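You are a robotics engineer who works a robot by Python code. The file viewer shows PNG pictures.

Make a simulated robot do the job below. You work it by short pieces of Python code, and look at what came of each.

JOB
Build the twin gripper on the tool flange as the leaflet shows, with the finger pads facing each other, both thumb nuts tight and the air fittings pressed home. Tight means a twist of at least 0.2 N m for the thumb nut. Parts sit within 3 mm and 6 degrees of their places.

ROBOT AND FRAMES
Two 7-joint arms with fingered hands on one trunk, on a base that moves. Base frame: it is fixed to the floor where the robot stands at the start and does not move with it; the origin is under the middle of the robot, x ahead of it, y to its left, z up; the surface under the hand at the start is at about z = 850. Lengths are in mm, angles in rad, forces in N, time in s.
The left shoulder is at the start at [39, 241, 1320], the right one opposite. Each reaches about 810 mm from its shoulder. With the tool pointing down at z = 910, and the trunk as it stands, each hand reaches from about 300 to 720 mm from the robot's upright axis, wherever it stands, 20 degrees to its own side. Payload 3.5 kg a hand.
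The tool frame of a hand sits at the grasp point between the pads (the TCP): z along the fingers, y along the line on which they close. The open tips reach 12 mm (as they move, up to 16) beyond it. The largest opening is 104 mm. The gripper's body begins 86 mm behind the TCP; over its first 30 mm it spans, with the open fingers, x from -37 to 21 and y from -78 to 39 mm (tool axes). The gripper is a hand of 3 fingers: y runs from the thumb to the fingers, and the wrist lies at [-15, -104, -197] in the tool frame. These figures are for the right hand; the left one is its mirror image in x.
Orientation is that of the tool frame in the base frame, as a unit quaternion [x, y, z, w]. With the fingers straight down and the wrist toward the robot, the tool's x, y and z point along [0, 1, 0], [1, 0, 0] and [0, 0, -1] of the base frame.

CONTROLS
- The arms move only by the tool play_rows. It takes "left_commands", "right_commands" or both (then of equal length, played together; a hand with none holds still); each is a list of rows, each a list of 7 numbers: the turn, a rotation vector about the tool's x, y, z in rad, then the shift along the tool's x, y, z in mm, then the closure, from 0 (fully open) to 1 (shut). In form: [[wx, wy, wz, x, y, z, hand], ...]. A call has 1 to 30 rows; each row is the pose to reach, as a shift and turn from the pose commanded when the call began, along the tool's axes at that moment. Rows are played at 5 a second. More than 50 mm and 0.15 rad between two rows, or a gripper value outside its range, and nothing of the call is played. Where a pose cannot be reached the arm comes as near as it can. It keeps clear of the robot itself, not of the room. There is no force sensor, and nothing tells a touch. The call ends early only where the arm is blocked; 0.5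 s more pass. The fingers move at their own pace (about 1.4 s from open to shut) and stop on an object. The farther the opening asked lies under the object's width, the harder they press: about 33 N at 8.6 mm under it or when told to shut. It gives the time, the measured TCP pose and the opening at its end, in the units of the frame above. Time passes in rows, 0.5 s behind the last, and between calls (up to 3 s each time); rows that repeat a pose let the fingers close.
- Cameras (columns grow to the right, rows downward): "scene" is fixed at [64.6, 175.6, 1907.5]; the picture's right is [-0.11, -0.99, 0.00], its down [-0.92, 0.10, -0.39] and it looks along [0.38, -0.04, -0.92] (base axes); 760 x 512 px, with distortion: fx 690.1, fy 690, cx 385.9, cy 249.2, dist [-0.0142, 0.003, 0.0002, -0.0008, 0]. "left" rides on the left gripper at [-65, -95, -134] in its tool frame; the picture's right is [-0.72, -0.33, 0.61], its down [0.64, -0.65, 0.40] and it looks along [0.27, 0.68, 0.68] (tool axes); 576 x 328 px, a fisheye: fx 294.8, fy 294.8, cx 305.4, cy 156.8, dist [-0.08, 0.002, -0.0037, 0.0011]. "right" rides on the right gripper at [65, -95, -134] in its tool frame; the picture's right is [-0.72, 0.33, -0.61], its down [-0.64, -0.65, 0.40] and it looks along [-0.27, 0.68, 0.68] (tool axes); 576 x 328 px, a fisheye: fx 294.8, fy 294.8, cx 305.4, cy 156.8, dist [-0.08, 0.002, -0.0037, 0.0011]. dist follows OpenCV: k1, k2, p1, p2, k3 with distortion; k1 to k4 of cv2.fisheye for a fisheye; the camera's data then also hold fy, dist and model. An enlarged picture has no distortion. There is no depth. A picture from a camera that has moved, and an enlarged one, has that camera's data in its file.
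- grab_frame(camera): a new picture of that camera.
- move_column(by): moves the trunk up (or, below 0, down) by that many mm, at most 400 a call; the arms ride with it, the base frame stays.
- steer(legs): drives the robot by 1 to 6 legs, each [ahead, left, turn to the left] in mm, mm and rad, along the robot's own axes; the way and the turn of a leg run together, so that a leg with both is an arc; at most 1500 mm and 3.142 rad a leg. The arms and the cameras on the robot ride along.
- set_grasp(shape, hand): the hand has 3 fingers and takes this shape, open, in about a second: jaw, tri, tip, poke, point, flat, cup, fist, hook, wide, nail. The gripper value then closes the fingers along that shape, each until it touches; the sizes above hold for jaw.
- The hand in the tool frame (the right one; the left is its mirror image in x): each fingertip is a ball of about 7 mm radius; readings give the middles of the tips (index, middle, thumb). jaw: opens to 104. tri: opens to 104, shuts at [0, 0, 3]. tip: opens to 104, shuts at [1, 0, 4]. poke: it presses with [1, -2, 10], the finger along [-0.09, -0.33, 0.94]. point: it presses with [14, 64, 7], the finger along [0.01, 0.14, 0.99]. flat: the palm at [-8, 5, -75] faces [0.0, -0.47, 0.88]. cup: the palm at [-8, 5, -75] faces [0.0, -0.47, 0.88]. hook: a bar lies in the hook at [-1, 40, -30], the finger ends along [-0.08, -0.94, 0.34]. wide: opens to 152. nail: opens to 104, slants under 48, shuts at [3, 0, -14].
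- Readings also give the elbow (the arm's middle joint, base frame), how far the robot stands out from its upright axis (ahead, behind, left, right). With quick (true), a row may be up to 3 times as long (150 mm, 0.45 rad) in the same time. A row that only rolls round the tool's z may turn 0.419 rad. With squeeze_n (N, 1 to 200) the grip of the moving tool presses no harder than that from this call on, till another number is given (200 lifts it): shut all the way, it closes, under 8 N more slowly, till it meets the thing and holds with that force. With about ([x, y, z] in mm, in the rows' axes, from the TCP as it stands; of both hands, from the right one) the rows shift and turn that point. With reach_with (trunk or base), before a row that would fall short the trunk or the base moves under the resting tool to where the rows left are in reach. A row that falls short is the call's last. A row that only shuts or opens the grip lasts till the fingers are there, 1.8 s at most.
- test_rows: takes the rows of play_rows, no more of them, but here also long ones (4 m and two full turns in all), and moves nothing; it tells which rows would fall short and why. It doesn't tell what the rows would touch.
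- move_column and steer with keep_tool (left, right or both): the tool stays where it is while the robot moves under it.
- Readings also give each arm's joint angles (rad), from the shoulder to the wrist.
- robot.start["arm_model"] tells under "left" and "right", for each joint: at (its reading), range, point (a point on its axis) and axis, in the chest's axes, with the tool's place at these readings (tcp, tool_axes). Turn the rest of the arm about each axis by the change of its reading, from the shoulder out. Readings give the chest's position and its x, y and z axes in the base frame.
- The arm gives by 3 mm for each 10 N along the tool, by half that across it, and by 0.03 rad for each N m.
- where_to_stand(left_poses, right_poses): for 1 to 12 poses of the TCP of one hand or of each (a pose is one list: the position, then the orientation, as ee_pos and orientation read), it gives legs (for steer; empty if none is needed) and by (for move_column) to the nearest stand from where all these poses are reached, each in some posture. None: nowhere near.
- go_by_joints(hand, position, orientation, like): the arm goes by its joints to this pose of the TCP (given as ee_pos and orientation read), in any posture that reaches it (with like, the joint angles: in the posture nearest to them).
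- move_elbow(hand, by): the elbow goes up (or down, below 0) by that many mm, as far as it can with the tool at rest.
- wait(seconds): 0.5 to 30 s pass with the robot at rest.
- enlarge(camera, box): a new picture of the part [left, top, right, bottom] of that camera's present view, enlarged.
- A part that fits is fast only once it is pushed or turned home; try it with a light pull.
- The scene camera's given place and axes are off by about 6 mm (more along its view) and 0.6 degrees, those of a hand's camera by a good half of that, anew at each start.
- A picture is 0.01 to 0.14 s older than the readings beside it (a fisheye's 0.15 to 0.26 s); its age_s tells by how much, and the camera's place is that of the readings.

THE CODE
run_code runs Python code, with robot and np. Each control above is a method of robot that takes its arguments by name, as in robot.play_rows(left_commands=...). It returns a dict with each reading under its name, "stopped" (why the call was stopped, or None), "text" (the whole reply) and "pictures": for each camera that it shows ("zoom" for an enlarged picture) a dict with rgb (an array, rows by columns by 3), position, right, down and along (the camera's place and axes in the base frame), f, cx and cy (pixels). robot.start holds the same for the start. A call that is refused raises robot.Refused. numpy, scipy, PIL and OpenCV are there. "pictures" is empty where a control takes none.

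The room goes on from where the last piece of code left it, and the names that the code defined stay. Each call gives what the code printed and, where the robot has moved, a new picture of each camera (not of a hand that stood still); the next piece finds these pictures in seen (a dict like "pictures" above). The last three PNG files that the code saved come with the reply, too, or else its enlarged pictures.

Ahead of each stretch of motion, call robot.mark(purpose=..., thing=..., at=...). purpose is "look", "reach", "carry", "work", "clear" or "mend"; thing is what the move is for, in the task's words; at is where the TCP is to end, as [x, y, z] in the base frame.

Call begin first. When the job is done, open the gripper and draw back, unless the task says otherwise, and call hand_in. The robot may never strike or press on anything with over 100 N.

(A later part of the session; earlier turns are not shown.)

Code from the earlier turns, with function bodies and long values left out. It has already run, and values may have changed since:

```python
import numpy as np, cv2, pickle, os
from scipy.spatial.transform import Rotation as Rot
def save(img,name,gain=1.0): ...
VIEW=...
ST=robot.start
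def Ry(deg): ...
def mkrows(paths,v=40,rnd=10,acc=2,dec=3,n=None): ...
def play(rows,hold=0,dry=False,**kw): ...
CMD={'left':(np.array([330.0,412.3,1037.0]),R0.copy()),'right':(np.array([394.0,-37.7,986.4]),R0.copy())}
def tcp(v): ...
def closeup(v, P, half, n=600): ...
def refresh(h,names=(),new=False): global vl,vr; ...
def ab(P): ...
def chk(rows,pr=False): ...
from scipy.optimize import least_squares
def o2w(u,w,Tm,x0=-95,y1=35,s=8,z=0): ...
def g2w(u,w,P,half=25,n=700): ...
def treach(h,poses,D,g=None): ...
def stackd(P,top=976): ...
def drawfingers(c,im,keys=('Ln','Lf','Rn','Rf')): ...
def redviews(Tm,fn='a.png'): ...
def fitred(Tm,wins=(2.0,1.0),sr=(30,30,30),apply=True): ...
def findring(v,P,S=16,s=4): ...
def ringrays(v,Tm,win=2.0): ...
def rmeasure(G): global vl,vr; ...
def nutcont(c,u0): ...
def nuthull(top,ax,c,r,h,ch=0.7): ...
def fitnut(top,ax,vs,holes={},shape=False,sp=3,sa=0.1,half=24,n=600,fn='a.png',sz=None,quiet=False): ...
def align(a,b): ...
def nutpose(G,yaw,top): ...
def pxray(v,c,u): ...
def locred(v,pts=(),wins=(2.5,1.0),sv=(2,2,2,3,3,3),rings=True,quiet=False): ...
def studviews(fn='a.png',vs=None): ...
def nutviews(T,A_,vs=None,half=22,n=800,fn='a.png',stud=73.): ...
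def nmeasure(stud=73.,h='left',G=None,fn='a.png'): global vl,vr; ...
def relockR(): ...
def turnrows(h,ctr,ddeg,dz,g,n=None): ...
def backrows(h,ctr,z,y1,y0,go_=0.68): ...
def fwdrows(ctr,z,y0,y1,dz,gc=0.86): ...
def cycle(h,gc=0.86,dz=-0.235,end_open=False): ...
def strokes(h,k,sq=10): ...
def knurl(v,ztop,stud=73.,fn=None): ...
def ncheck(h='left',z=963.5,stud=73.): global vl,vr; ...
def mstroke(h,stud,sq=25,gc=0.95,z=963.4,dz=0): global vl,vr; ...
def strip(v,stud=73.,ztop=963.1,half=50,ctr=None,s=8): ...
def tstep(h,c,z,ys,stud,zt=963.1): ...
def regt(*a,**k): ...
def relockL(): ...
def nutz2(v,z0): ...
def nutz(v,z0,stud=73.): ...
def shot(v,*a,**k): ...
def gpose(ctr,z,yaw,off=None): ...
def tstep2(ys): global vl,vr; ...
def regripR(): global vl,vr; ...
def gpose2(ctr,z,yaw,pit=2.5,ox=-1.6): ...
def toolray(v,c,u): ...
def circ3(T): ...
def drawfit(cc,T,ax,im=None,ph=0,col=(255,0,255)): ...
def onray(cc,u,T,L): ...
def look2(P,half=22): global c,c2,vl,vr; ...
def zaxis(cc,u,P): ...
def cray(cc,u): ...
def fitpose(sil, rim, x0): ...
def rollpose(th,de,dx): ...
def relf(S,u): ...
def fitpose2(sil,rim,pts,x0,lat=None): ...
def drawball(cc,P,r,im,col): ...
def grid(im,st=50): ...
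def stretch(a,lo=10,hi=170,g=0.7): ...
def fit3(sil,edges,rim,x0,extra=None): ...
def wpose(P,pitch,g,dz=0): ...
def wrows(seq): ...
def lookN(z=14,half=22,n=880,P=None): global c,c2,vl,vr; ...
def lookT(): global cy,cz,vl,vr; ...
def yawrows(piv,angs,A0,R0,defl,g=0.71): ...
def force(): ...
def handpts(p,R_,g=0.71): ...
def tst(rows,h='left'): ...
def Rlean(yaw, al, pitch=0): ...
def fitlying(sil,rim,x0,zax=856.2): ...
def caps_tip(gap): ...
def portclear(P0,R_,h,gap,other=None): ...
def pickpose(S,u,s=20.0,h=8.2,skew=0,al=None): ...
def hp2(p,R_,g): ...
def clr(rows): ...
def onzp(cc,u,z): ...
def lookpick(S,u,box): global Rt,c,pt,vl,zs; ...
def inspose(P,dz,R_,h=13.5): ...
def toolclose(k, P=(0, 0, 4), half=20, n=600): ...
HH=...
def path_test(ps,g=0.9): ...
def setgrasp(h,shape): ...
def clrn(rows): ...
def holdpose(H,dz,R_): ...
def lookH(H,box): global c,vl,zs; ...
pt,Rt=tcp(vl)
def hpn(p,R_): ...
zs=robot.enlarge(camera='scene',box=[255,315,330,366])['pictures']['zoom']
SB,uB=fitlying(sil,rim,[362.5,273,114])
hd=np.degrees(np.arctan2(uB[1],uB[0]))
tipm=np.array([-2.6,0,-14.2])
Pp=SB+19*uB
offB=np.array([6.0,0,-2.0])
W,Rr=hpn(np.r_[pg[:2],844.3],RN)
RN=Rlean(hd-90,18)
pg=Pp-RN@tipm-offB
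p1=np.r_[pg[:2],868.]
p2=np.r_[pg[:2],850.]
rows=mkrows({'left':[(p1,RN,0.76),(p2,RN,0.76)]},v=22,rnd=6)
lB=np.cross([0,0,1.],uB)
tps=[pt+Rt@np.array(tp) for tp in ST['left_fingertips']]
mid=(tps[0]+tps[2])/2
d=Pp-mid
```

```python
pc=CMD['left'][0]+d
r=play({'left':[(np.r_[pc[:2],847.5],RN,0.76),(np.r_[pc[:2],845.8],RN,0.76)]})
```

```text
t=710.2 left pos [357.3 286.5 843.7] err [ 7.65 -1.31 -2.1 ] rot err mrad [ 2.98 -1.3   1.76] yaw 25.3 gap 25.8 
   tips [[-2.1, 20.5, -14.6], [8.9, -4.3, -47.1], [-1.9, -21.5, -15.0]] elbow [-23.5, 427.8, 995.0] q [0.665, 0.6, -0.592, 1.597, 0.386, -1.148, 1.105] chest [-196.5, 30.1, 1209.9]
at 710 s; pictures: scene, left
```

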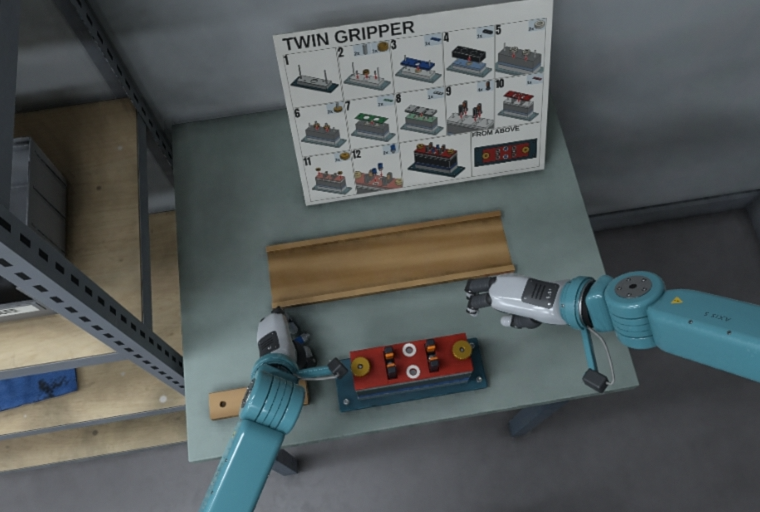

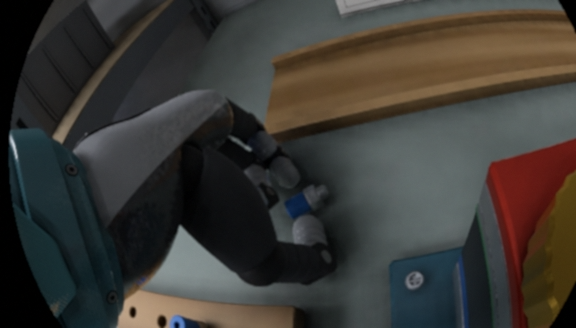

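```python
pz=np.r_[pc[:2],844.5]
r=play({'left':[(pz,RN,0.76),(pz,RN,1.0)]},squeeze_n=5)
robot.mark(purpose='carry',thing='air fitting B, to stand it upright in its holder',at=[357,287,880])
r=play({'left':[(pz+[0,0,dz],RN,1.0) for dz in (3,9,17,25)]})
vl=refresh('left',new=True); pt,Rt=tcp(vl)
ut=RN.T@uB; Sg=RN.T@(SB-np.r_[pc[:2]+[7.3,-0.1],843.0]); print(Sg,ut)
c=closeup(vl,pt+Rt@(Sg+15*ut),30,700); im=drawfit(c,pt+Rt@(Sg+25.5*ut),-Rt@ut); save(grid(im),'a.png')
```

```text
t=711.5 left pos [356.8 286.9 844.6] err [ 7.15 -0.91  0.1 ] rot err mrad [ 2.98 -1.3   1.76] yaw 25.3 gap 8.4 
   tips [[-4.7, 9.5, -12.7], [9.2, -4.2, -48.1], [-2.8, -14.5, -15.3]] elbow [-20.0, 426.8, 995.5] q [0.663, 0.599, -0.592, 1.595, 0.384, -1.145, 1.103] chest [-196.5, 30.1, 1209.9]
t=712.7 left pos [355.5 287.2 868.4] err [ 5.85 -0.61 -1.1 ] rot err mrad [ 2.98 -1.3   1.76] yaw 25.3 gap 6.6 
   tips [[-4.7, 9.5, -12.7], [8.7, -4.1, -54.7], [-3.7, -12.8, -14.5]] elbow [-16.8, 431.9, 1002.7] q [0.684, 0.616, -0.574, 1.653, 0.41, -1.213, 1.101] chest [-196.5, 30.1, 1209.9]
[-19.86  -0.77  -7.43] [ 0.95 -0.   -0.31]
at 713 s; pictures: scene, left, a.png
```

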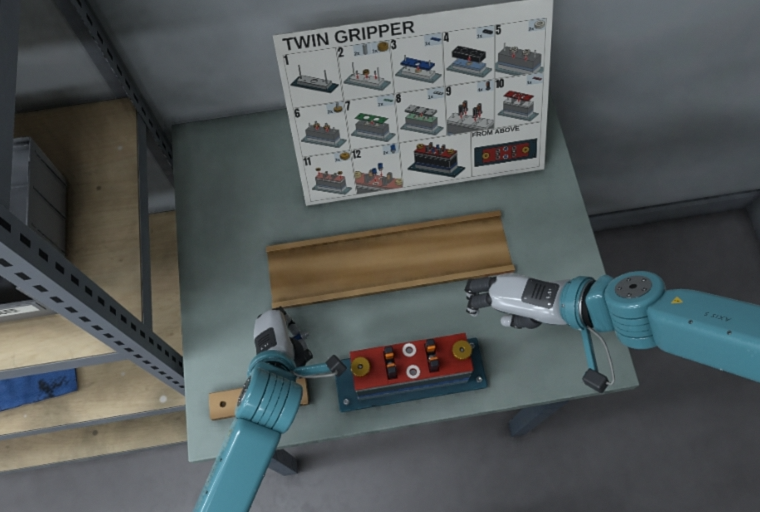

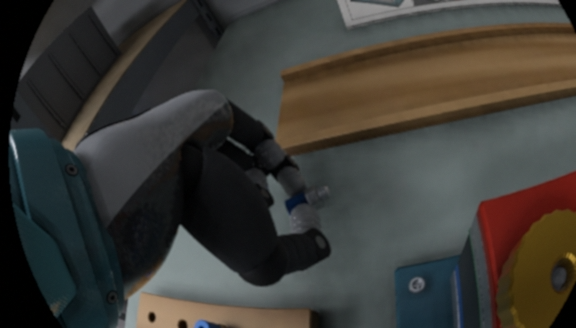

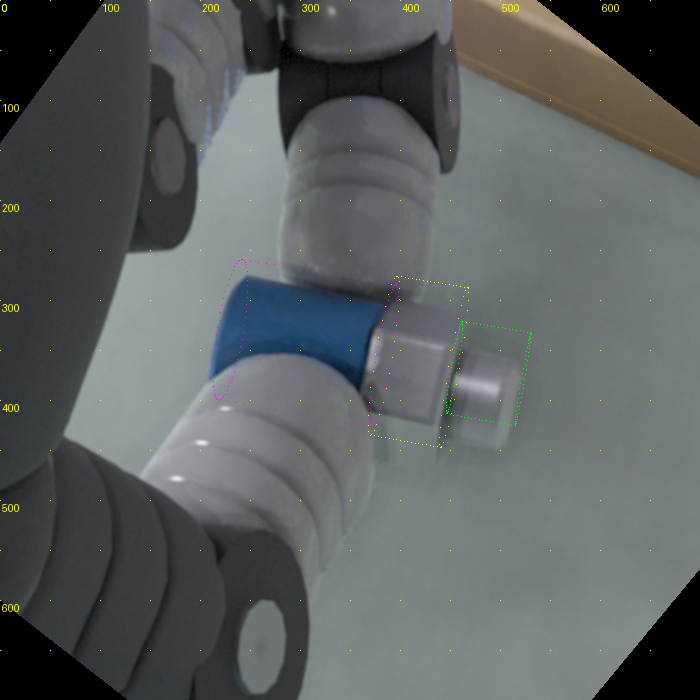

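```python
def fithand(c,pt,Rt,sil,rim,S_,u_):
    def fr(x):
        u=Rot.from_euler('z',x[2],degrees=True).apply(u_); S=S_+x[0]*u_+[0,x[1],0]; S=S+19*u_-19*u
        return pt+Rt@S,Rt@u,S,u
    def f(x):
        S,u,_,_=fr(x); n=np.cross(u,Rt[:,1]); n/=np.linalg.norm(n); l=np.cross(u,n); r=[]; t=np.linspace(0,2*np.pi,1440)
        for px,rad in sil:
            o,d=cray(c,px); m=np.cross(d,u); m/=np.linalg.norm(m); r.append(abs((o-S)@m)-rad)
        for px,s,rad in rim:
            o,d=cray(c,px); Q=S+s*u+rad*(np.cos(t)[:,None]*n+np.sin(t)[:,None]*l); r.append(np.linalg.norm(np.cross(Q-o,d),axis=1).min())
        return np.array(r)
    q=least_squares(f,np.array([0.5,-2,0.5]),diff_step=1e-3); print(q.x.round(2),q.fun.round(2)); return fr(q.x)[2:]
St,ut=fithand(c,pt,Rt,[((250,277),6.15),((375,300),6.15),((465,351),4),((510,358),4),((470,445),4)],[((222,320),25.5,6.15),((212,360),25.5,6.15),((521,400),0,3.8)],Sg,RN.T@uB)
print(St,ut)
im=drawfit(c,pt+Rt@(St+25.5*ut),-Rt@ut); save(grid(im),'a.png')
def clrA(p,R_,H):
    W,Rr=hpn(p,R_); dd=np.c_[np.hypot(W[:,0]-H[0],W[:,1]-H[1])-7,W[:,2]-883.5]
    return round((np.linalg.norm(np.maximum(dd,0),axis=1)+np.minimum(dd.max(1),0)-Rr).min(),1)
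for k in (1,3,4):
  for yw in (-90,-80,-70,-62,-50,-40):
    R_=Rlean(yw,-72); p=holdpose(HH[k],-5,R_); print(k,yw,(R_@ut).round(2),clrn([(p,R_,1)]),clrA(p,R_,HH[2]),chk([(p,R_,1)]))
```

```text
[-0.42 -1.97  3.55] [-0.09  0.22 -0.24 -0.01 -0.12  0.04  0.03  0.01]
[-20.22  -3.86  -7.3 ] [ 0.95  0.06 -0.31]
1 -90 [-0.   -0.06  1.  ] [(40, 4, -9)] -8.7 (1, np.float64(396.0), np.float64(396.0), np.float64(209.0), np.float64(267.0))
1 -80 [ 0.01 -0.06  1.  ] [(35, 4, -9)] -3.5 (1, np.float64(377.0), np.float64(377.0), np.float64(235.0), np.float64(267.0))
1 -70 [ 0.02 -0.06  1.  ] [(31, 4, -9)] 1.8 (1, np.float64(363.0), np.float64(363.0), np.float64(259.0), np.float64(268.0))
1 -62 [ 0.03 -0.05  1.  ] [(25, 4, -9)] 6.1 (1, np.float64(356.0), np.float64(356.0), np.float64(268.0), np.float64(269.0))
1 -50 [ 0.04 -0.05  1.  ] [(16, 4, -9)] 12.3 (1, np.float64(355.0), np.float64(355.0), np.float64(245.0), np.float64(272.0))
1 -40 [ 0.04 -0.04  1.  ] [(10, 4, -9)] 15.7 (1, np.float64(363.0), np.float64(363.0), np.float64(231.0), np.float64(265.0))
3 -90 [-0.   -0.06  1.  ] [(111, 4, -9)] -3.0 (1, np.float64(424.0), np.float64(424.0), np.float64(195.0), np.float64(285.0))
3 -80 [ 0.01 -0.06  1.  ] [(107, 4, -9)] -8.3 (1, np.float64(400.0), np.float64(400.0), np.float64(215.0), np.float64(286.0))
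3 -70 [ 0.02 -0.06  1.  ] [(103, 4, -9)] -12.4 (1, np.float64(381.0), np.float64(381.0), np.float64(232.0), np.float64(288.0))
3 -62 [ 0.03 -0.05  1.  ] [(96, 4, -9)] -11.8 (1, np.float64(369.0), np.float64(369.0), np.float64(245.0), np.float64(287.0))
3 -50 [ 0.04 -0.05  1.  ] [(87, 4, -9)] -7.7 (1, np.float64(360.0), np.float64(360.0), np.float64(261.0), np.float64(278.0))
3 -40 [ 0.04 -0.04  1.  ] [(83, 4, -9)] -1.5 (1, np.float64(361.0), np.float64(361.0), np.float64(262.0), np.float64(272.0))
4 -90 [-0.   -0.06  1.  ] [(147, 4, -9)] 18.7 (1, np.float64(441.0), np.float64(441.0), np.float64(195.0), np.float64(300.0))
4 -80 [ 0.01 -0.06  1.  ] [(143, 4, -9)] 10.7 (1, np.float64(416.0), np.float64(416.0), np.float64(212.0), np.float64(302.0))
4 -70 [ 0.02 -0.06  1.  ] [(139, 4, -9)] 4.4 (1, np.float64(394.0), np.float64(394.0), np.float64(225.0), np.float64(302.0))
4 -62 [ 0.03 -0.05  1.  ] [(131, 4, -9)] 2.1 (1, np.float64(381.0), np.float64(381.0), np.float64(235.0), np.float64(296.0))
4 -50 [ 0.04 -0.05  1.  ] [(123, 4, -9)] -0.3 (1, np.float64(368.0), np.float64(368.0), np.float64(247.0), np.float64(288.0))
4 -40 [ 0.04 -0.04  1.  ] [(119, 4, -9)] -0.6 (1, np.float64(365.0), np.float64(365.0), np.float64(254.0), np.float64(282.0))
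at 713 s; pictures: a.png
```

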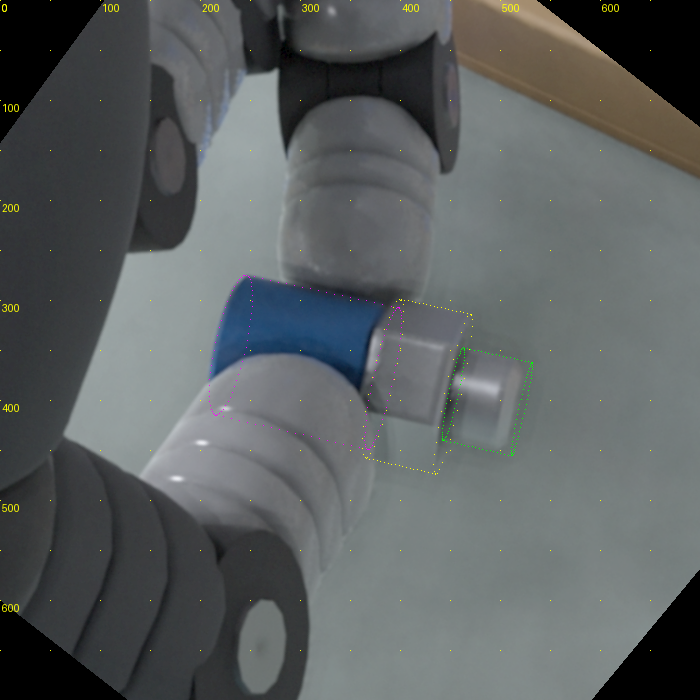

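```python
RH=Rlean(-52,-72); w=np.cross(RH@ut,[0,0,1.]); RH=Rot.from_rotvec(w).as_matrix()@RH; print(RH@ut)
off=np.array([6.3,-0.2,-2.0])
pH=holdpose(HH[1],14,RH); print(pH)
p0=CMD['left'][0]
rows=mkrows({'left':[(p0+[-3,6,18],Rlean(23,14),1.0),(np.array([312,322,922.]),Rlean(-6,-22),1.0),(pH+[4,2,14],Rlean(-46,-66),1.0),(pH,RH,1.0)]},v=40,rnd=12)
L_=rows['left']; print(len(L_)); print(clrn(L_)); print([clrA(p,R_,HH[2]) for p,R_,_ in L_]); print(chk(L_))
print(tst(L_[:30])[:400])
```

```text
[ 0. -0.  1.]
[278.76 309.08 896.67]
18
[(36, 31, 33), (44, 44, 41), (43, 49, 44), (42, 52, 47), (43, 56, 51), (45, 59, 54), (49, 63, 54), (53, 64, 53), (55, 60, 48), (47, 57, 43), (38, 53, 39), (30, 49, 36), (22, 46, 33), (19, 43, 30), (16, 40, 26), (17, 32, 19), (18, 26, 12), (19, 24, 10)]
[np.float64(58.1), np.float64(58.5), np.float64(53.8), np.float64(50.1), np.float64(47.7), np.float64(46.7), np.float64(47.4), np.float64(46.9), np.float64(43.0), np.float64(39.3), np.float64(36.0), np.float64(33.0), np.float64(30.5), np.float64(28.5), np.float64(26.7), np.float64(20.7), np.float64(16.1), np.float64(14.9)]
(18, np.float64(331.0), np.float64(428.0), np.float64(169.0), np.float64(199.0))
every row is in reach
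left fingertips at the last pose, as now bent (base frame): [[280.0, 294.0, 895.0], [243.0, 283.0, 920.0], [265.0, 310.0, 896.0]]
at 713 s; pictures: scene
```

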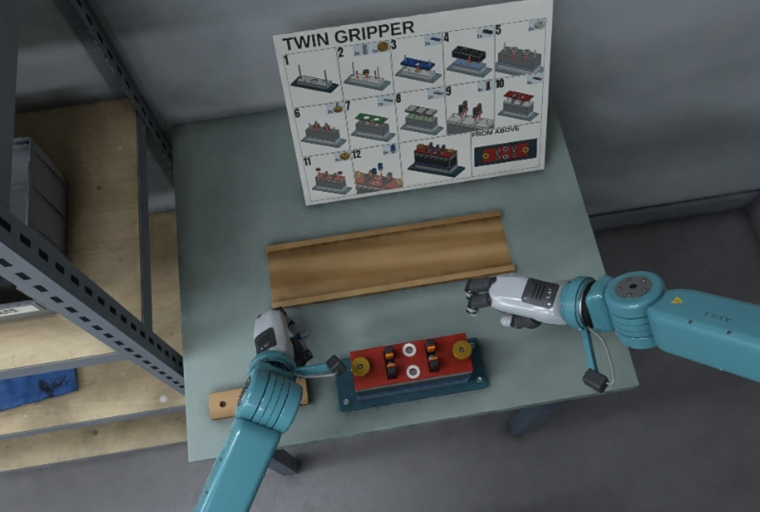

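```python
robot.mark(purpose='carry',thing='air fitting B, to stand it upright in its holder',at=list(np.round(holdpose(HH[1],-5,RH)+off,1)))
r=play(rows)
lookH(HH[1],[265,368,325,408])
pt,Rt=tcp(vl); print(pt-CMD['left'][0])
```

```text
t=716.6 left pos [284.9 308.9 895.7] err [ 6.14 -0.18 -0.97] rot err mrad [ 3.87 -3.46 -2.24] yaw -52.0 gap 6.5 
   tips [[-4.7, 9.5, -12.7], [8.7, -4.1, -54.7], [-3.7, -12.8, -14.5]] elbow [-70.0, 505.4, 1051.5] q [0.667, 0.986, -1.264, 2.058, -0.653, -1.03, 0.4] chest [-196.5, 30.2, 1209.8]
[-167.44   -8.61    3.23]
[ 4.39 -1.03 -0.87]
at 717 s; pictures: scene, left, a.png, z.png
```

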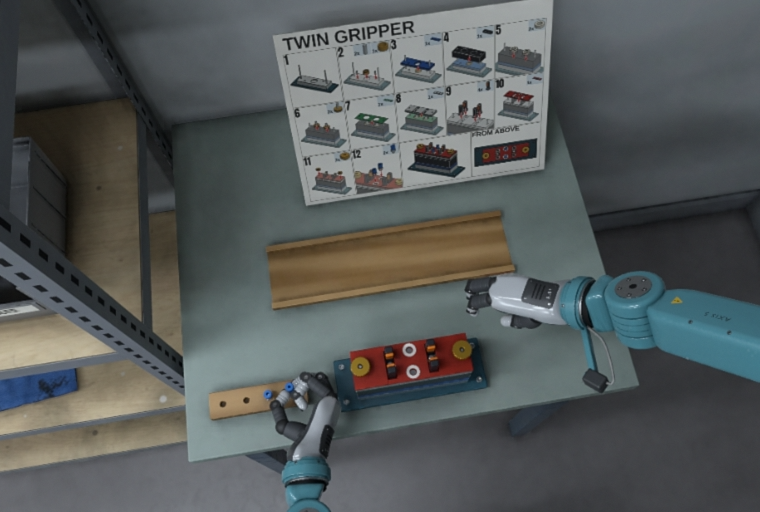

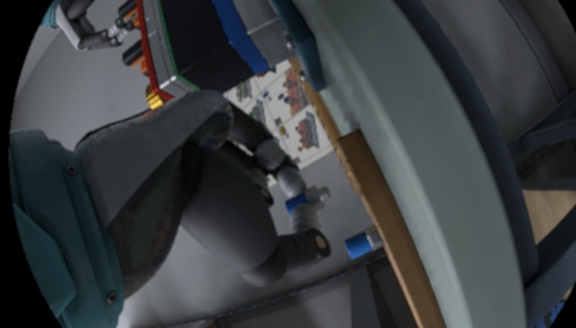

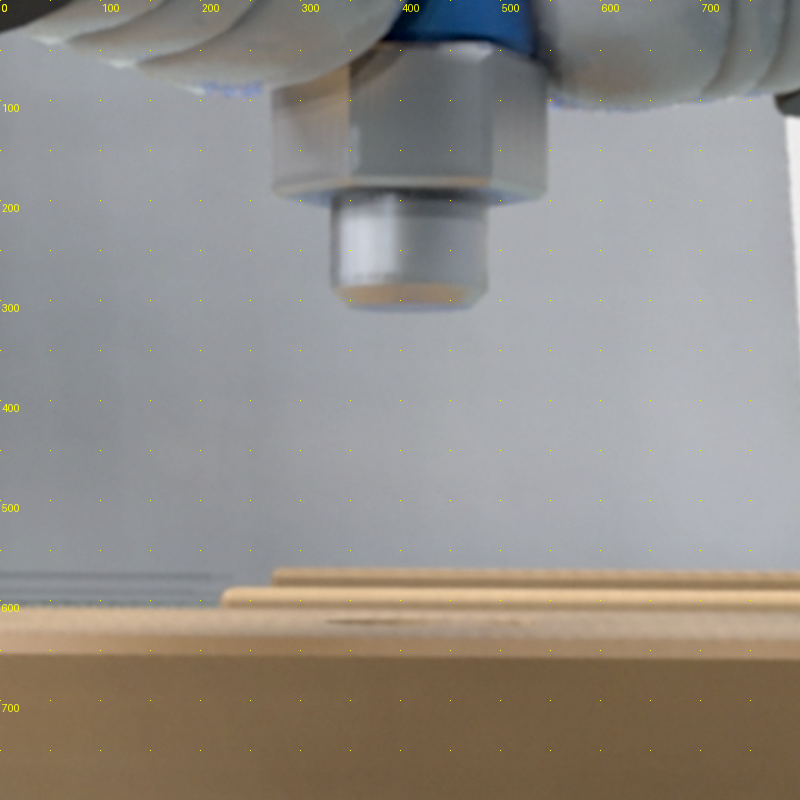

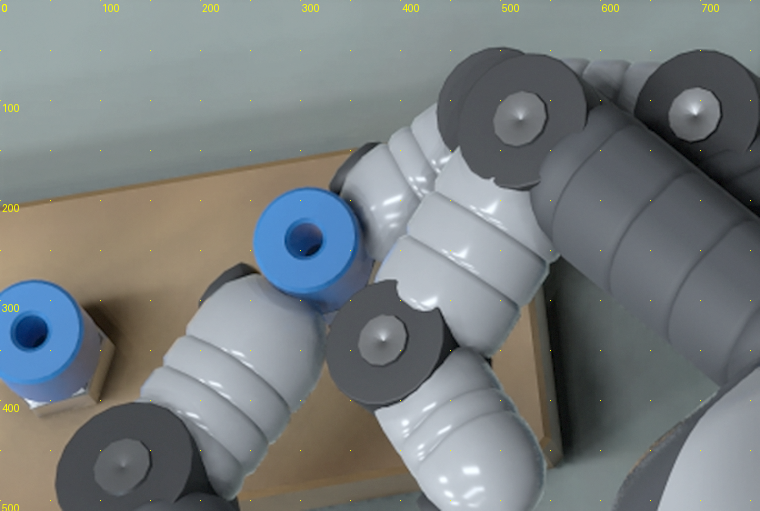

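```python
print(onzp(zs,(305,238),904.85),onzp(zs,(30,332),883.5))
print(onray(c,(408,305),HH[1]) if False else '', c['right'] if 'right' in c else c.keys())
```

```text
[280.69 294.26 904.85] [277.7  329.32 883.5 ]
 [ 0.05 -1.    0.  ]
at 717 s; pictures: none, as the robot has not moved
```

```python
p1=CMD['left'][0]+[-0.6,-1.0,-13.6]
rows=mkrows({'left':[(p1,RH,1.0)]},v=18)
print(clrn(rows['left'])[-1],clrA(p1,RH,HH[2]))
r=play(rows)
lookH(HH[1]+[0,0,-6],[265,368,325,408])
```

```text
(18, 10, -4) 12.4
t=717.3 left pos [284.9 307.2 880.5] err [ 6.74 -0.88 -2.57] rot err mrad [ 2.74 -3.8  -0.72] yaw -52.0 gap 6.5 
   tips [[-4.7, 9.5, -12.7], [8.7, -4.1, -54.7], [-3.7, -12.8, -14.5]] elbow [-69.4, 500.9, 1046.6] q [0.667, 0.965, -1.295, 2.011, -0.693, -1.026, 0.443] chest [-196.6, 30.1, 1210.4]
[-166.95   -9.12   -6.06]
at 717 s; pictures: scene, left, a.png, z.png
```

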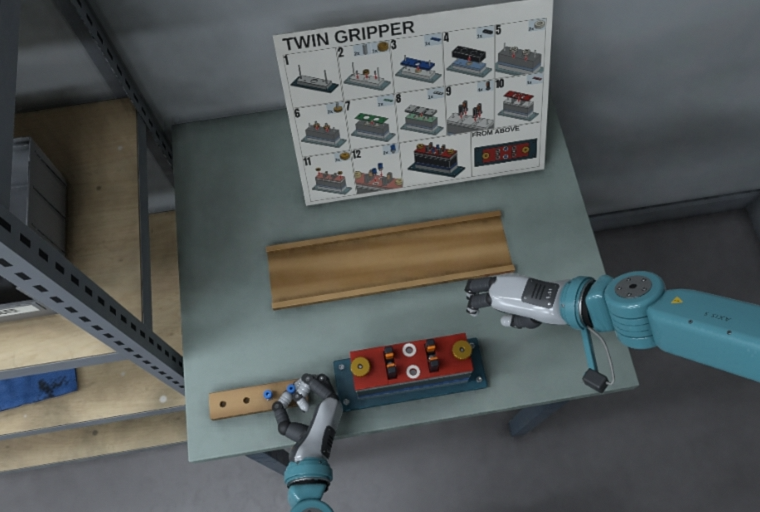

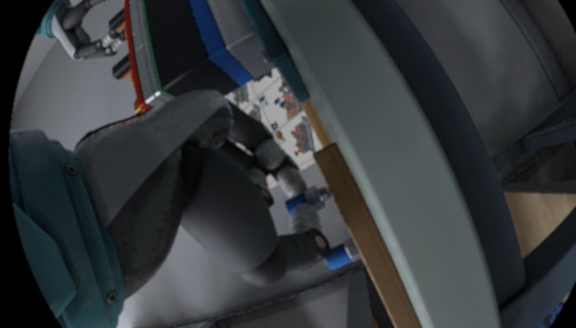

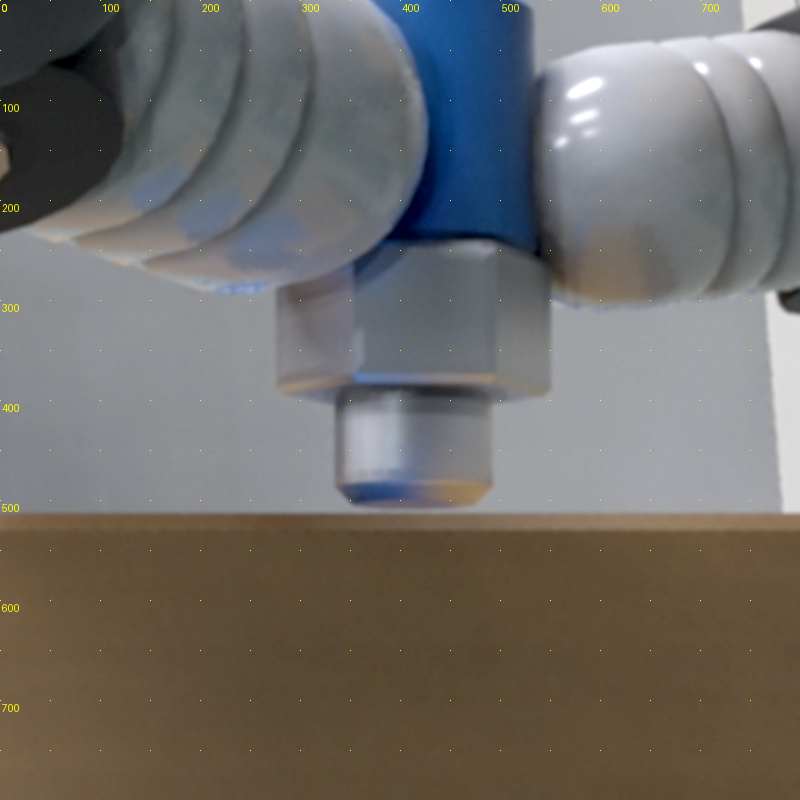

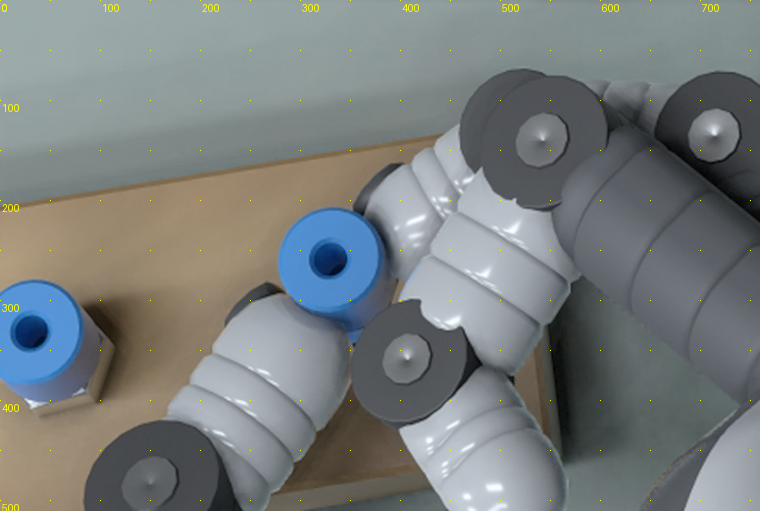

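```python
q_=onzp(zs,(329.5,259),889.8); print(q_)
e=np.array([280.1,293.3])-q_[:2]; print(e)
if np.linalg.norm(e)<0.9:
    p1=CMD['left'][0]
    r=play({'left':[(p1+[e[0]*.5,e[1]*.5,-2],RH,1.0),(p1+[e[0]*.5,e[1]*.5,-4.2],RH,1.0),(p1+[e[0]*.5,e[1]*.5,-6],RH,1.0)]})
    lookH(HH[1]+[0,0,-6],[265,368,325,408])
```

```text
[281.19 293.33 889.8 ]
[-1.09 -0.03]
at 717 s; pictures: none, as the robot has not moved
```

```python
p1=CMD['left'][0]+[-1.3,0,0]
r=play({'left':[(p1,RH,1.0),(p1+[0,0,-2],RH,1.0),(p1+[0,0,-4.2],RH,1.0),(p1+[0,0,-6],RH,1.0)]})
lookH(HH[1]+[0,0,-6],[265,368,325,408])
```

```text
t=718.3 left pos [282.5 308.1 875. ] err [ 5.64  0.02 -2.07] rot err mrad [ 4.1  -0.48 -3.98] yaw -52.0 gap 6.5 
   tips [[-4.7, 9.5, -12.7], [8.7, -4.1, -54.7], [-3.7, -12.8, -14.5]] elbow [-71.0, 500.7, 1045.7] q [0.654, 0.96, -1.297, 2.002, -0.71, -1.028, 0.452] chest [-196.6, 30.2, 1210.4]
[-168.14   -9.82  -11.57]
at 718 s; pictures: scene, left, a.png, z.png
```

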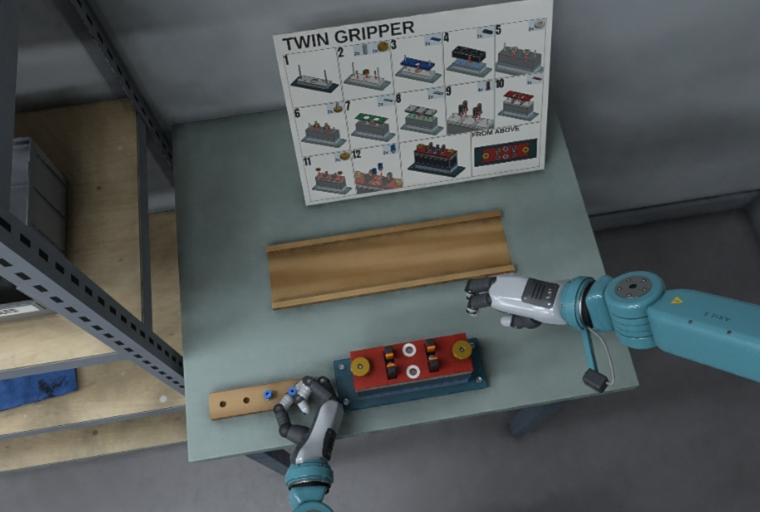

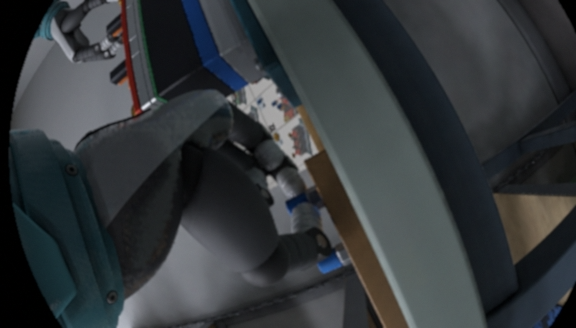

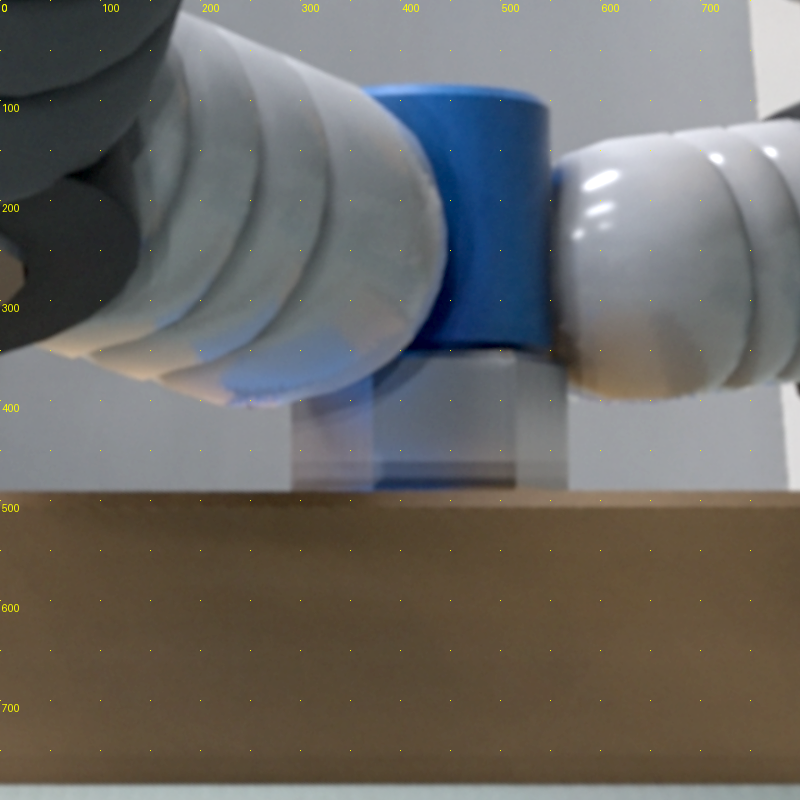

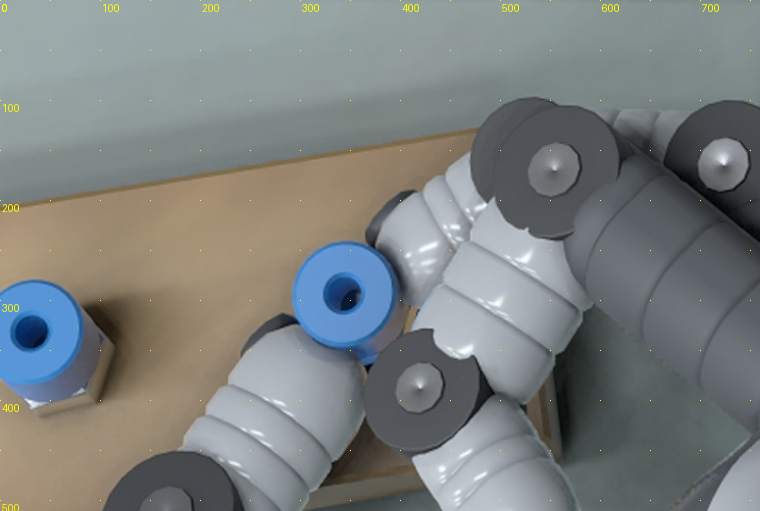

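```python
print(onzp(zs,(344,292),884))
p1=CMD['left'][0]+[0,0,-0.5]
robot.mark(purpose='clear',thing='air fitting B, standing in its holder',at=[273,303,930])
r=play({'left':[(p1,RH,1.0),(p1,RH,0.78)]})
pT=np.r_[(HH[1]-off)[:2],935.]
rows=mkrows({'left':[(p1+[0,0,30],RH,0.78),(np.array([272,312,928.]),Rlean(-25,-35),0.78),(pT,Ry(3),0.78)]},v=40,rnd=8)
L_=rows['left']; print(len(L_)); print(clrn(L_)); print([float(clrA(p,R_,HH[2])) for p,R_,_ in L_]); print(chk(L_)); print([np.round(p[2]) for p,_,_ in L_])
print(tst(L_[:30])[:400])
```

```text
[278.38 292.52 884.  ]
t=719.8 left pos [281.9 307.3 874.6] err [ 5.04 -0.78 -1.97] rot err mrad [ 4.66 -1.99 -4.31] yaw -52.0 gap 24.1 
   tips [[-3.1, 18.4, -13.9], [8.6, -3.9, -48.2], [-1.9, -19.7, -15.7]] elbow [-71.0, 500.7, 1045.7] q [0.653, 0.958, -1.297, 1.998, -0.714, -1.026, 0.456] chest [-196.6, 30.1, 1210.4]
15
[(18, 13, 0), (18, 34, 21), (18, 40, 26), (18, 45, 32), (22, 51, 37), (28, 57, 43), (36, 63, 49), (45, 67, 54), (54, 71, 57), (62, 74, 61), (69, 78, 64), (73, 81, 68), (71, 84, 71), (71, 86, 72), (71, 86, 73)]
[13.6, 23.6, 28.7, 33.1, 37.0, 41.2, 45.7, 50.2, 53.5, 56.0, 58.4, 60.7, 62.5, 63.5, 63.9]
(15, np.float64(318.0), np.float64(350.0), np.float64(206.0), np.float64(278.0))
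[np.float64(887.0), np.float64(907.0), np.float64(911.0), np.float64(915.0), np.float64(918.0), np.float64(922.0), np.float64(926.0), np.float64(928.0), np.float64(930.0), np.float64(931.0), np.float64(932.0), np.float64(933.0), np.float64(934.0), np.float64(935.0), np.float64(935.0)]
every row is in reach
left fingertips at the last pose, as now bent (base frame): [[292.0, 301.0, 947.0], [268.0, 312.0, 981.0], [253.0, 300.0, 948.0]]
at 720 s; pictures: scene, left
```

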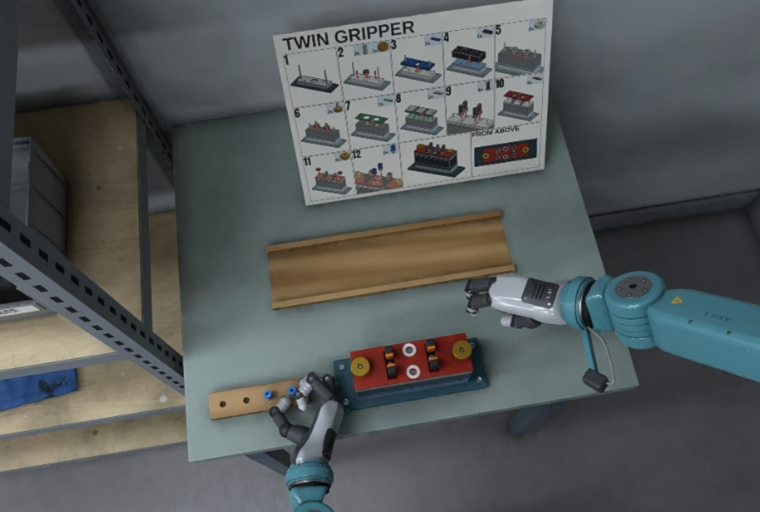

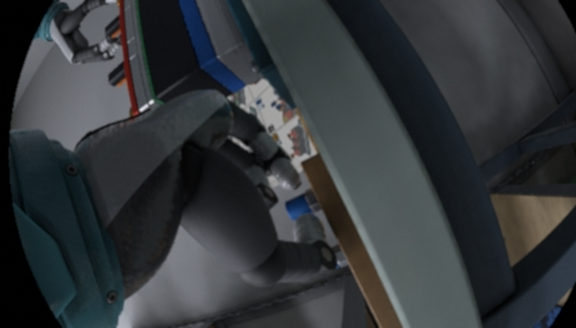

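```python
pT=np.r_[(HH[1]-off)[:2],914.]
rows=mkrows({'left':[(p1+[0,0,30],RH,0.78),(np.array([272,311,916.]),Rlean(-25,-35),0.78),(pT,Ry(3),0.78)]},v=40,rnd=8)
L_=rows['left']; L_.insert(0,(p1+[0,0,4],RH,0.78)); print(clrn(L_)); print([float(clrA(p,R_,HH[2])) for p,R_,_ in L_])
robot.mark(purpose='reach',thing='air fitting B, upright in its holder',at=[273,303,881])
r=play({'left':L_})
setgrasp('left','tri')
```

```text
[(18, 7, -6), (18, 13, 0), (18, 34, 20), (18, 37, 24), (18, 41, 27), (21, 44, 31), (25, 48, 35), (31, 52, 38), (39, 55, 41), (47, 57, 43), (55, 59, 45), (62, 61, 47), (69, 62, 49), (71, 64, 51), (71, 65, 51), (71, 65, 52)]
[13.4, 13.6, 23.3, 26.9, 30.1, 32.9, 35.7, 38.4, 40.6, 41.8, 42.9, 44.0, 44.9, 45.6, 46.0, 46.1]
t=723.3 left pos [273.4 303.6 912.2] err [ 6.8  0.4 -1.8] rot err mrad [ 1.52 -4.2  -4.28] yaw 3.0 gap 24.1 
   tips [[-3.1, 18.4, -13.9], [8.9, -4.3, -46.8], [-1.9, -19.7, -15.7]] elbow [-40.2, 494.3, 1060.4] q [0.757, 0.906, -0.728, 2.014, 0.609, -1.37, 0.857] chest [-196.3, 30.1, 1209.6]
None [[-7.9, 55.8, 4.5], [9.0, 54.6, 5.6], [-0.1, -58.4, 1.4]] 100.9
at 724 s; pictures: scene, left
```

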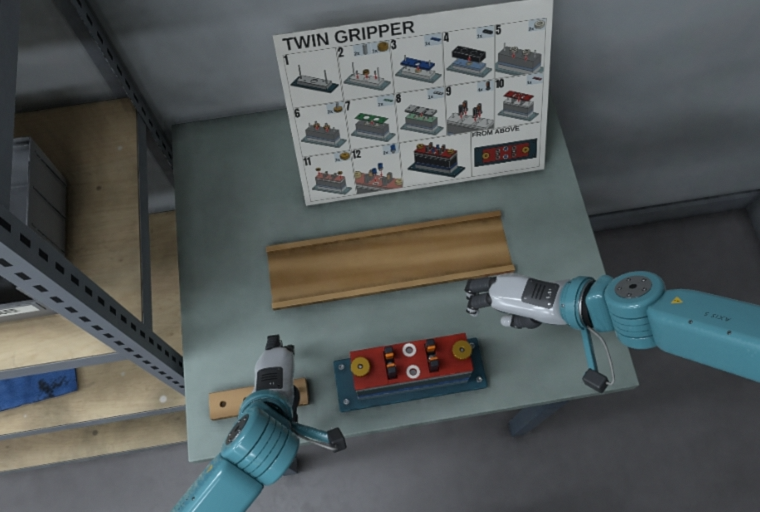

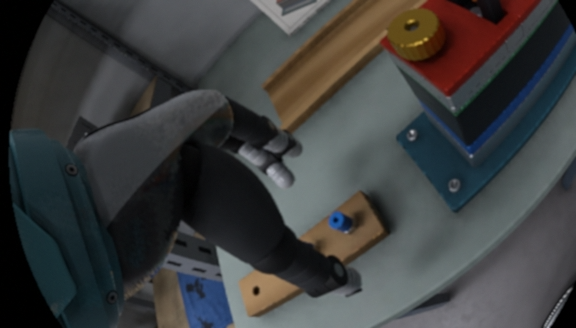

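```python
vl=refresh('left',new=True); vr=refresh('right')
locred(vl,wins=(5,3,1.5)); locred(vr,wins=(2,1.0))
pt,Rt=tcp(vl); print(pt,pt-CMD['left'][0])
TB=HH[1]+[0,0,20]
c=closeup(vl,HH[1]+[0,0,12],20,700); c2=closeup(vr,HH[1]+[0,0,12],20,700)
save(np.hstack([np.array(grid(drawfit(c,TB,[0,0,-1]))),np.array(grid(drawfit(c2,TB,[0,0,-1])))]),'a.png')
```

```text
L410 e [ 5.28 -1.23 -7.57 -0.29  0.74  0.41] tcp-cmd [10.4  -0.43 -8.92] rings [] long1:6:0.73 long-1:9:0.05 short-1:16:-0.05 pts []
R411 e [-0.1   0.03  0.32 -0.3  -0.24 -0.53] tcp-cmd [ 4.09 -0.37  0.05] rings [0.54, 0.81] long1:24:-0.10 short1:16:0.00 long-1:40:0.10 short-1:11:-0.10 pts [0.03]
[277.   302.77 905.08] [10.4  -0.43 -8.92]
at 724 s; pictures: a.png
```

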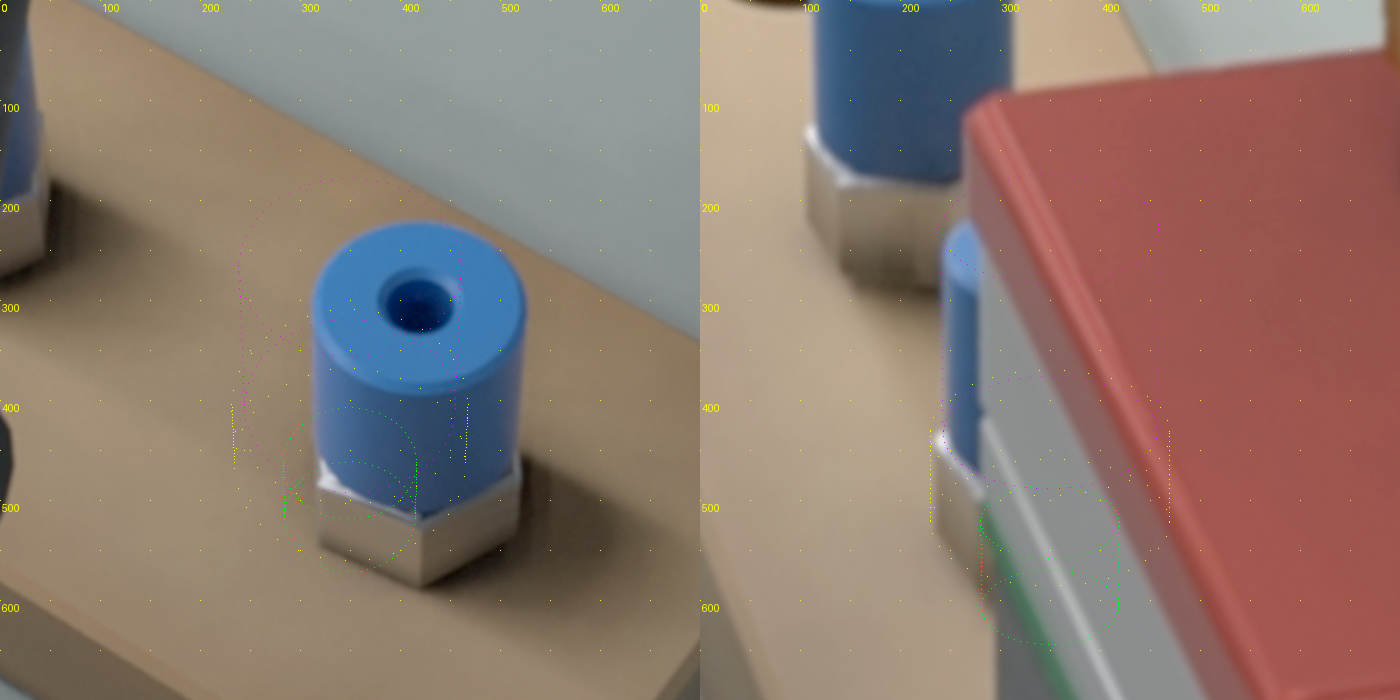

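```python
VIEW[vl]['e']=np.zeros(6)
pt,Rt=tcp(vl); print(pt,pt-CMD['left'][0])
c=closeup(vl,HH[1]+[0,0,12],20,700)
save(grid(drawfit(c,TB,[0,0,-1])),'a.png')
```

```text
[271.85 303.99 912.74] [ 5.25  0.79 -1.26]
at 724 s; pictures: a.png
```

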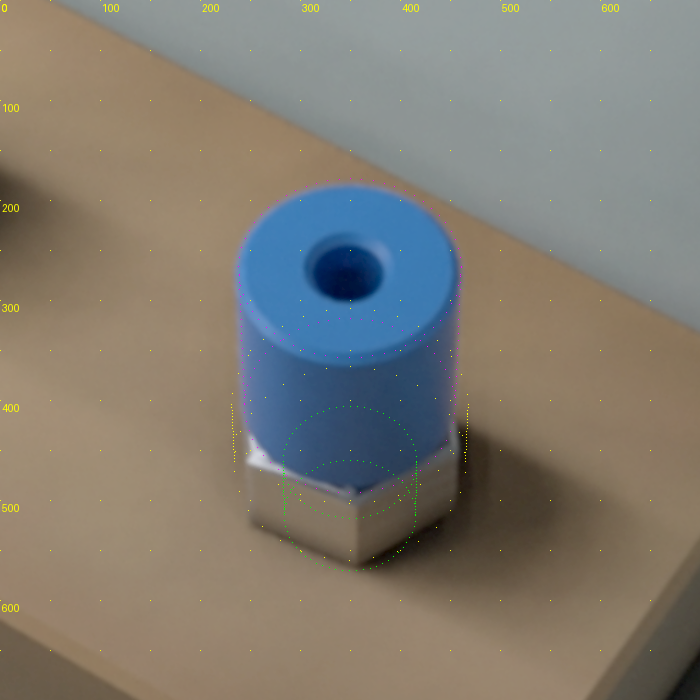

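```python
R3=Ry(3)
offL=np.array([5.6,0.4,-1.8])
pk=TB-R3@np.array([0,1.5,-2.5])-offL; print(pk)
rows=mkrows({'left':[(pk+[0,0,14],R3,0.72),(pk,R3,0.8)]},v=18,rnd=4)
print([(np.round(p[2]),round(g_,2)) for p,_,g_ in rows['left']])
r=play(rows)
def lookgrip(Tp,half=24):
    global vl,c,pt,Rt
    vl=refresh('left',new=True); pt,Rt=tcp(vl); print(pt,pt-CMD['left'][0])
    c=closeup(vl,Tp-[0,0,8],half,800); im=drawfit(c,Tp,[0,0,-1])
    for tp,col in zip(ST['left_fingertips'],((255,0,0),(0,255,255),(255,255,0))): im=drawball(c,pt+Rt@np.array(tp),7,im,col)
    save(grid(im),'a.png'); print('top in tool',Rt.T@(Tp-pt))
lookgrip(TB)
```

```text
[265.8  302.52 882.8 ]
[(np.float64(910.0), 0.18), (np.float64(897.0), 0.67), (np.float64(886.0), 0.78), (np.float64(883.0), 0.8)]
t=725.6 left pos [273.2 303.6 880.9] err [ 7.4   1.08 -1.9 ] rot err mrad [ 2.9  -2.75 -7.11] yaw 3.0 gap 29.9 
   tips [[-8.8, 21.6, 3.5], [9.5, 20.0, 4.0], [-0.6, -24.2, 3.0]] elbow [-43.6, 492.4, 1050.3] q [0.717, 0.897, -0.775, 1.969, 0.552, -1.292, 0.874] chest [-196.5, 30.1, 1209.9]
[273.14 302.7  881.18] [ 7.34  0.18 -1.62]
top in tool [ 0.32 -0.22 -2.32]
at 726 s; pictures: scene, left, a.png
```

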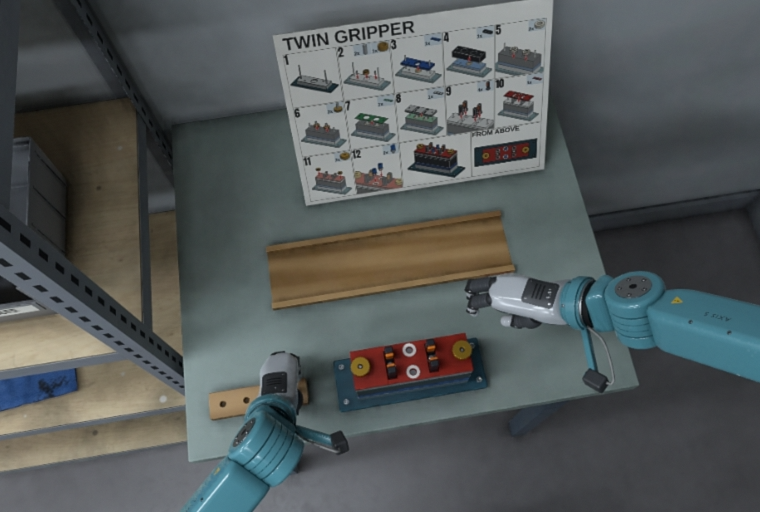

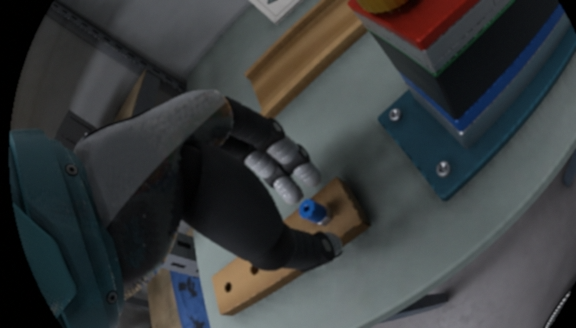

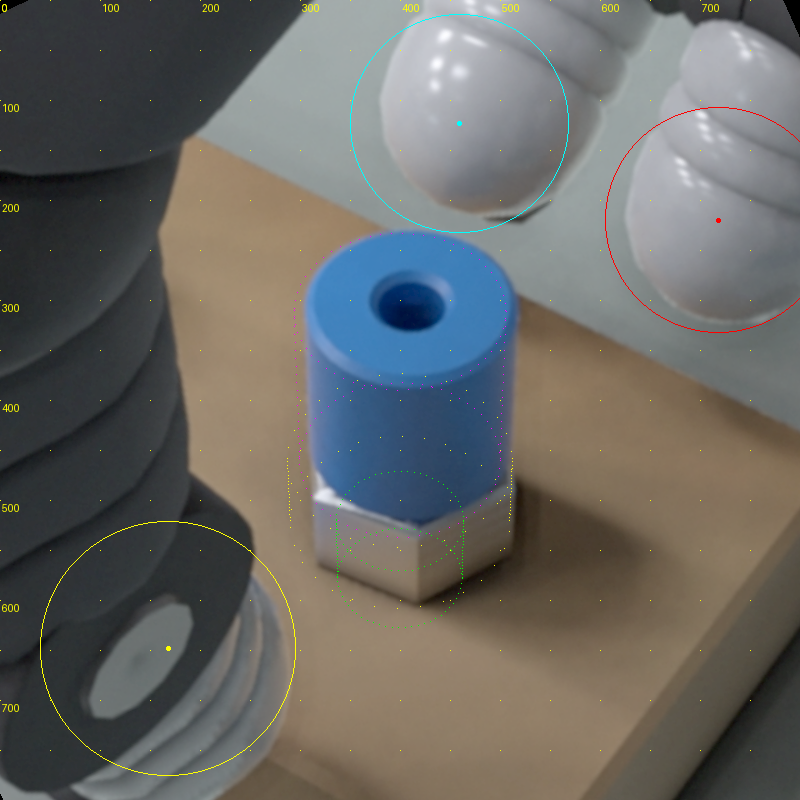

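```python
Tm=onzp(c,(411,301),883.5); tt=Rt.T@(Tm-pt); print(Tm,tt)
dd=Rt@(tt-[0,1.5,tt[2]]); dd[2]=0; print(dd)
p1=CMD['left'][0]+dd
r=play({'left':[(p1,R3,0.86),(p1,R3,0.95)]},squeeze_n=7)
lookgrip(Tm)
```

```text
[273.86 302.92 883.5 ] [ 0.2   0.73 -2.32]
[-0.78  0.16  0.  ]
t=727.6 left pos [271.8 303.1 881.3] err [ 6.78  0.42 -1.5 ] rot err mrad [ 4.35 -4.13 -7.11] yaw 3.0 gap 9.7 
   tips [[-9.0, 9.7, 2.8], [9.3, 10.4, 2.1], [-0.3, -10.8, 2.1]] elbow [-42.9, 494.6, 1050.9] q [0.714, 0.901, -0.773, 1.974, 0.553, -1.29, 0.876] chest [-196.5, 30.1, 1209.9]
[271.75 303.4  881.99] [ 6.73  0.71 -0.81]
top in tool [-0.56  2.09 -1.51]
at 728 s; pictures: scene, left, a.png
```

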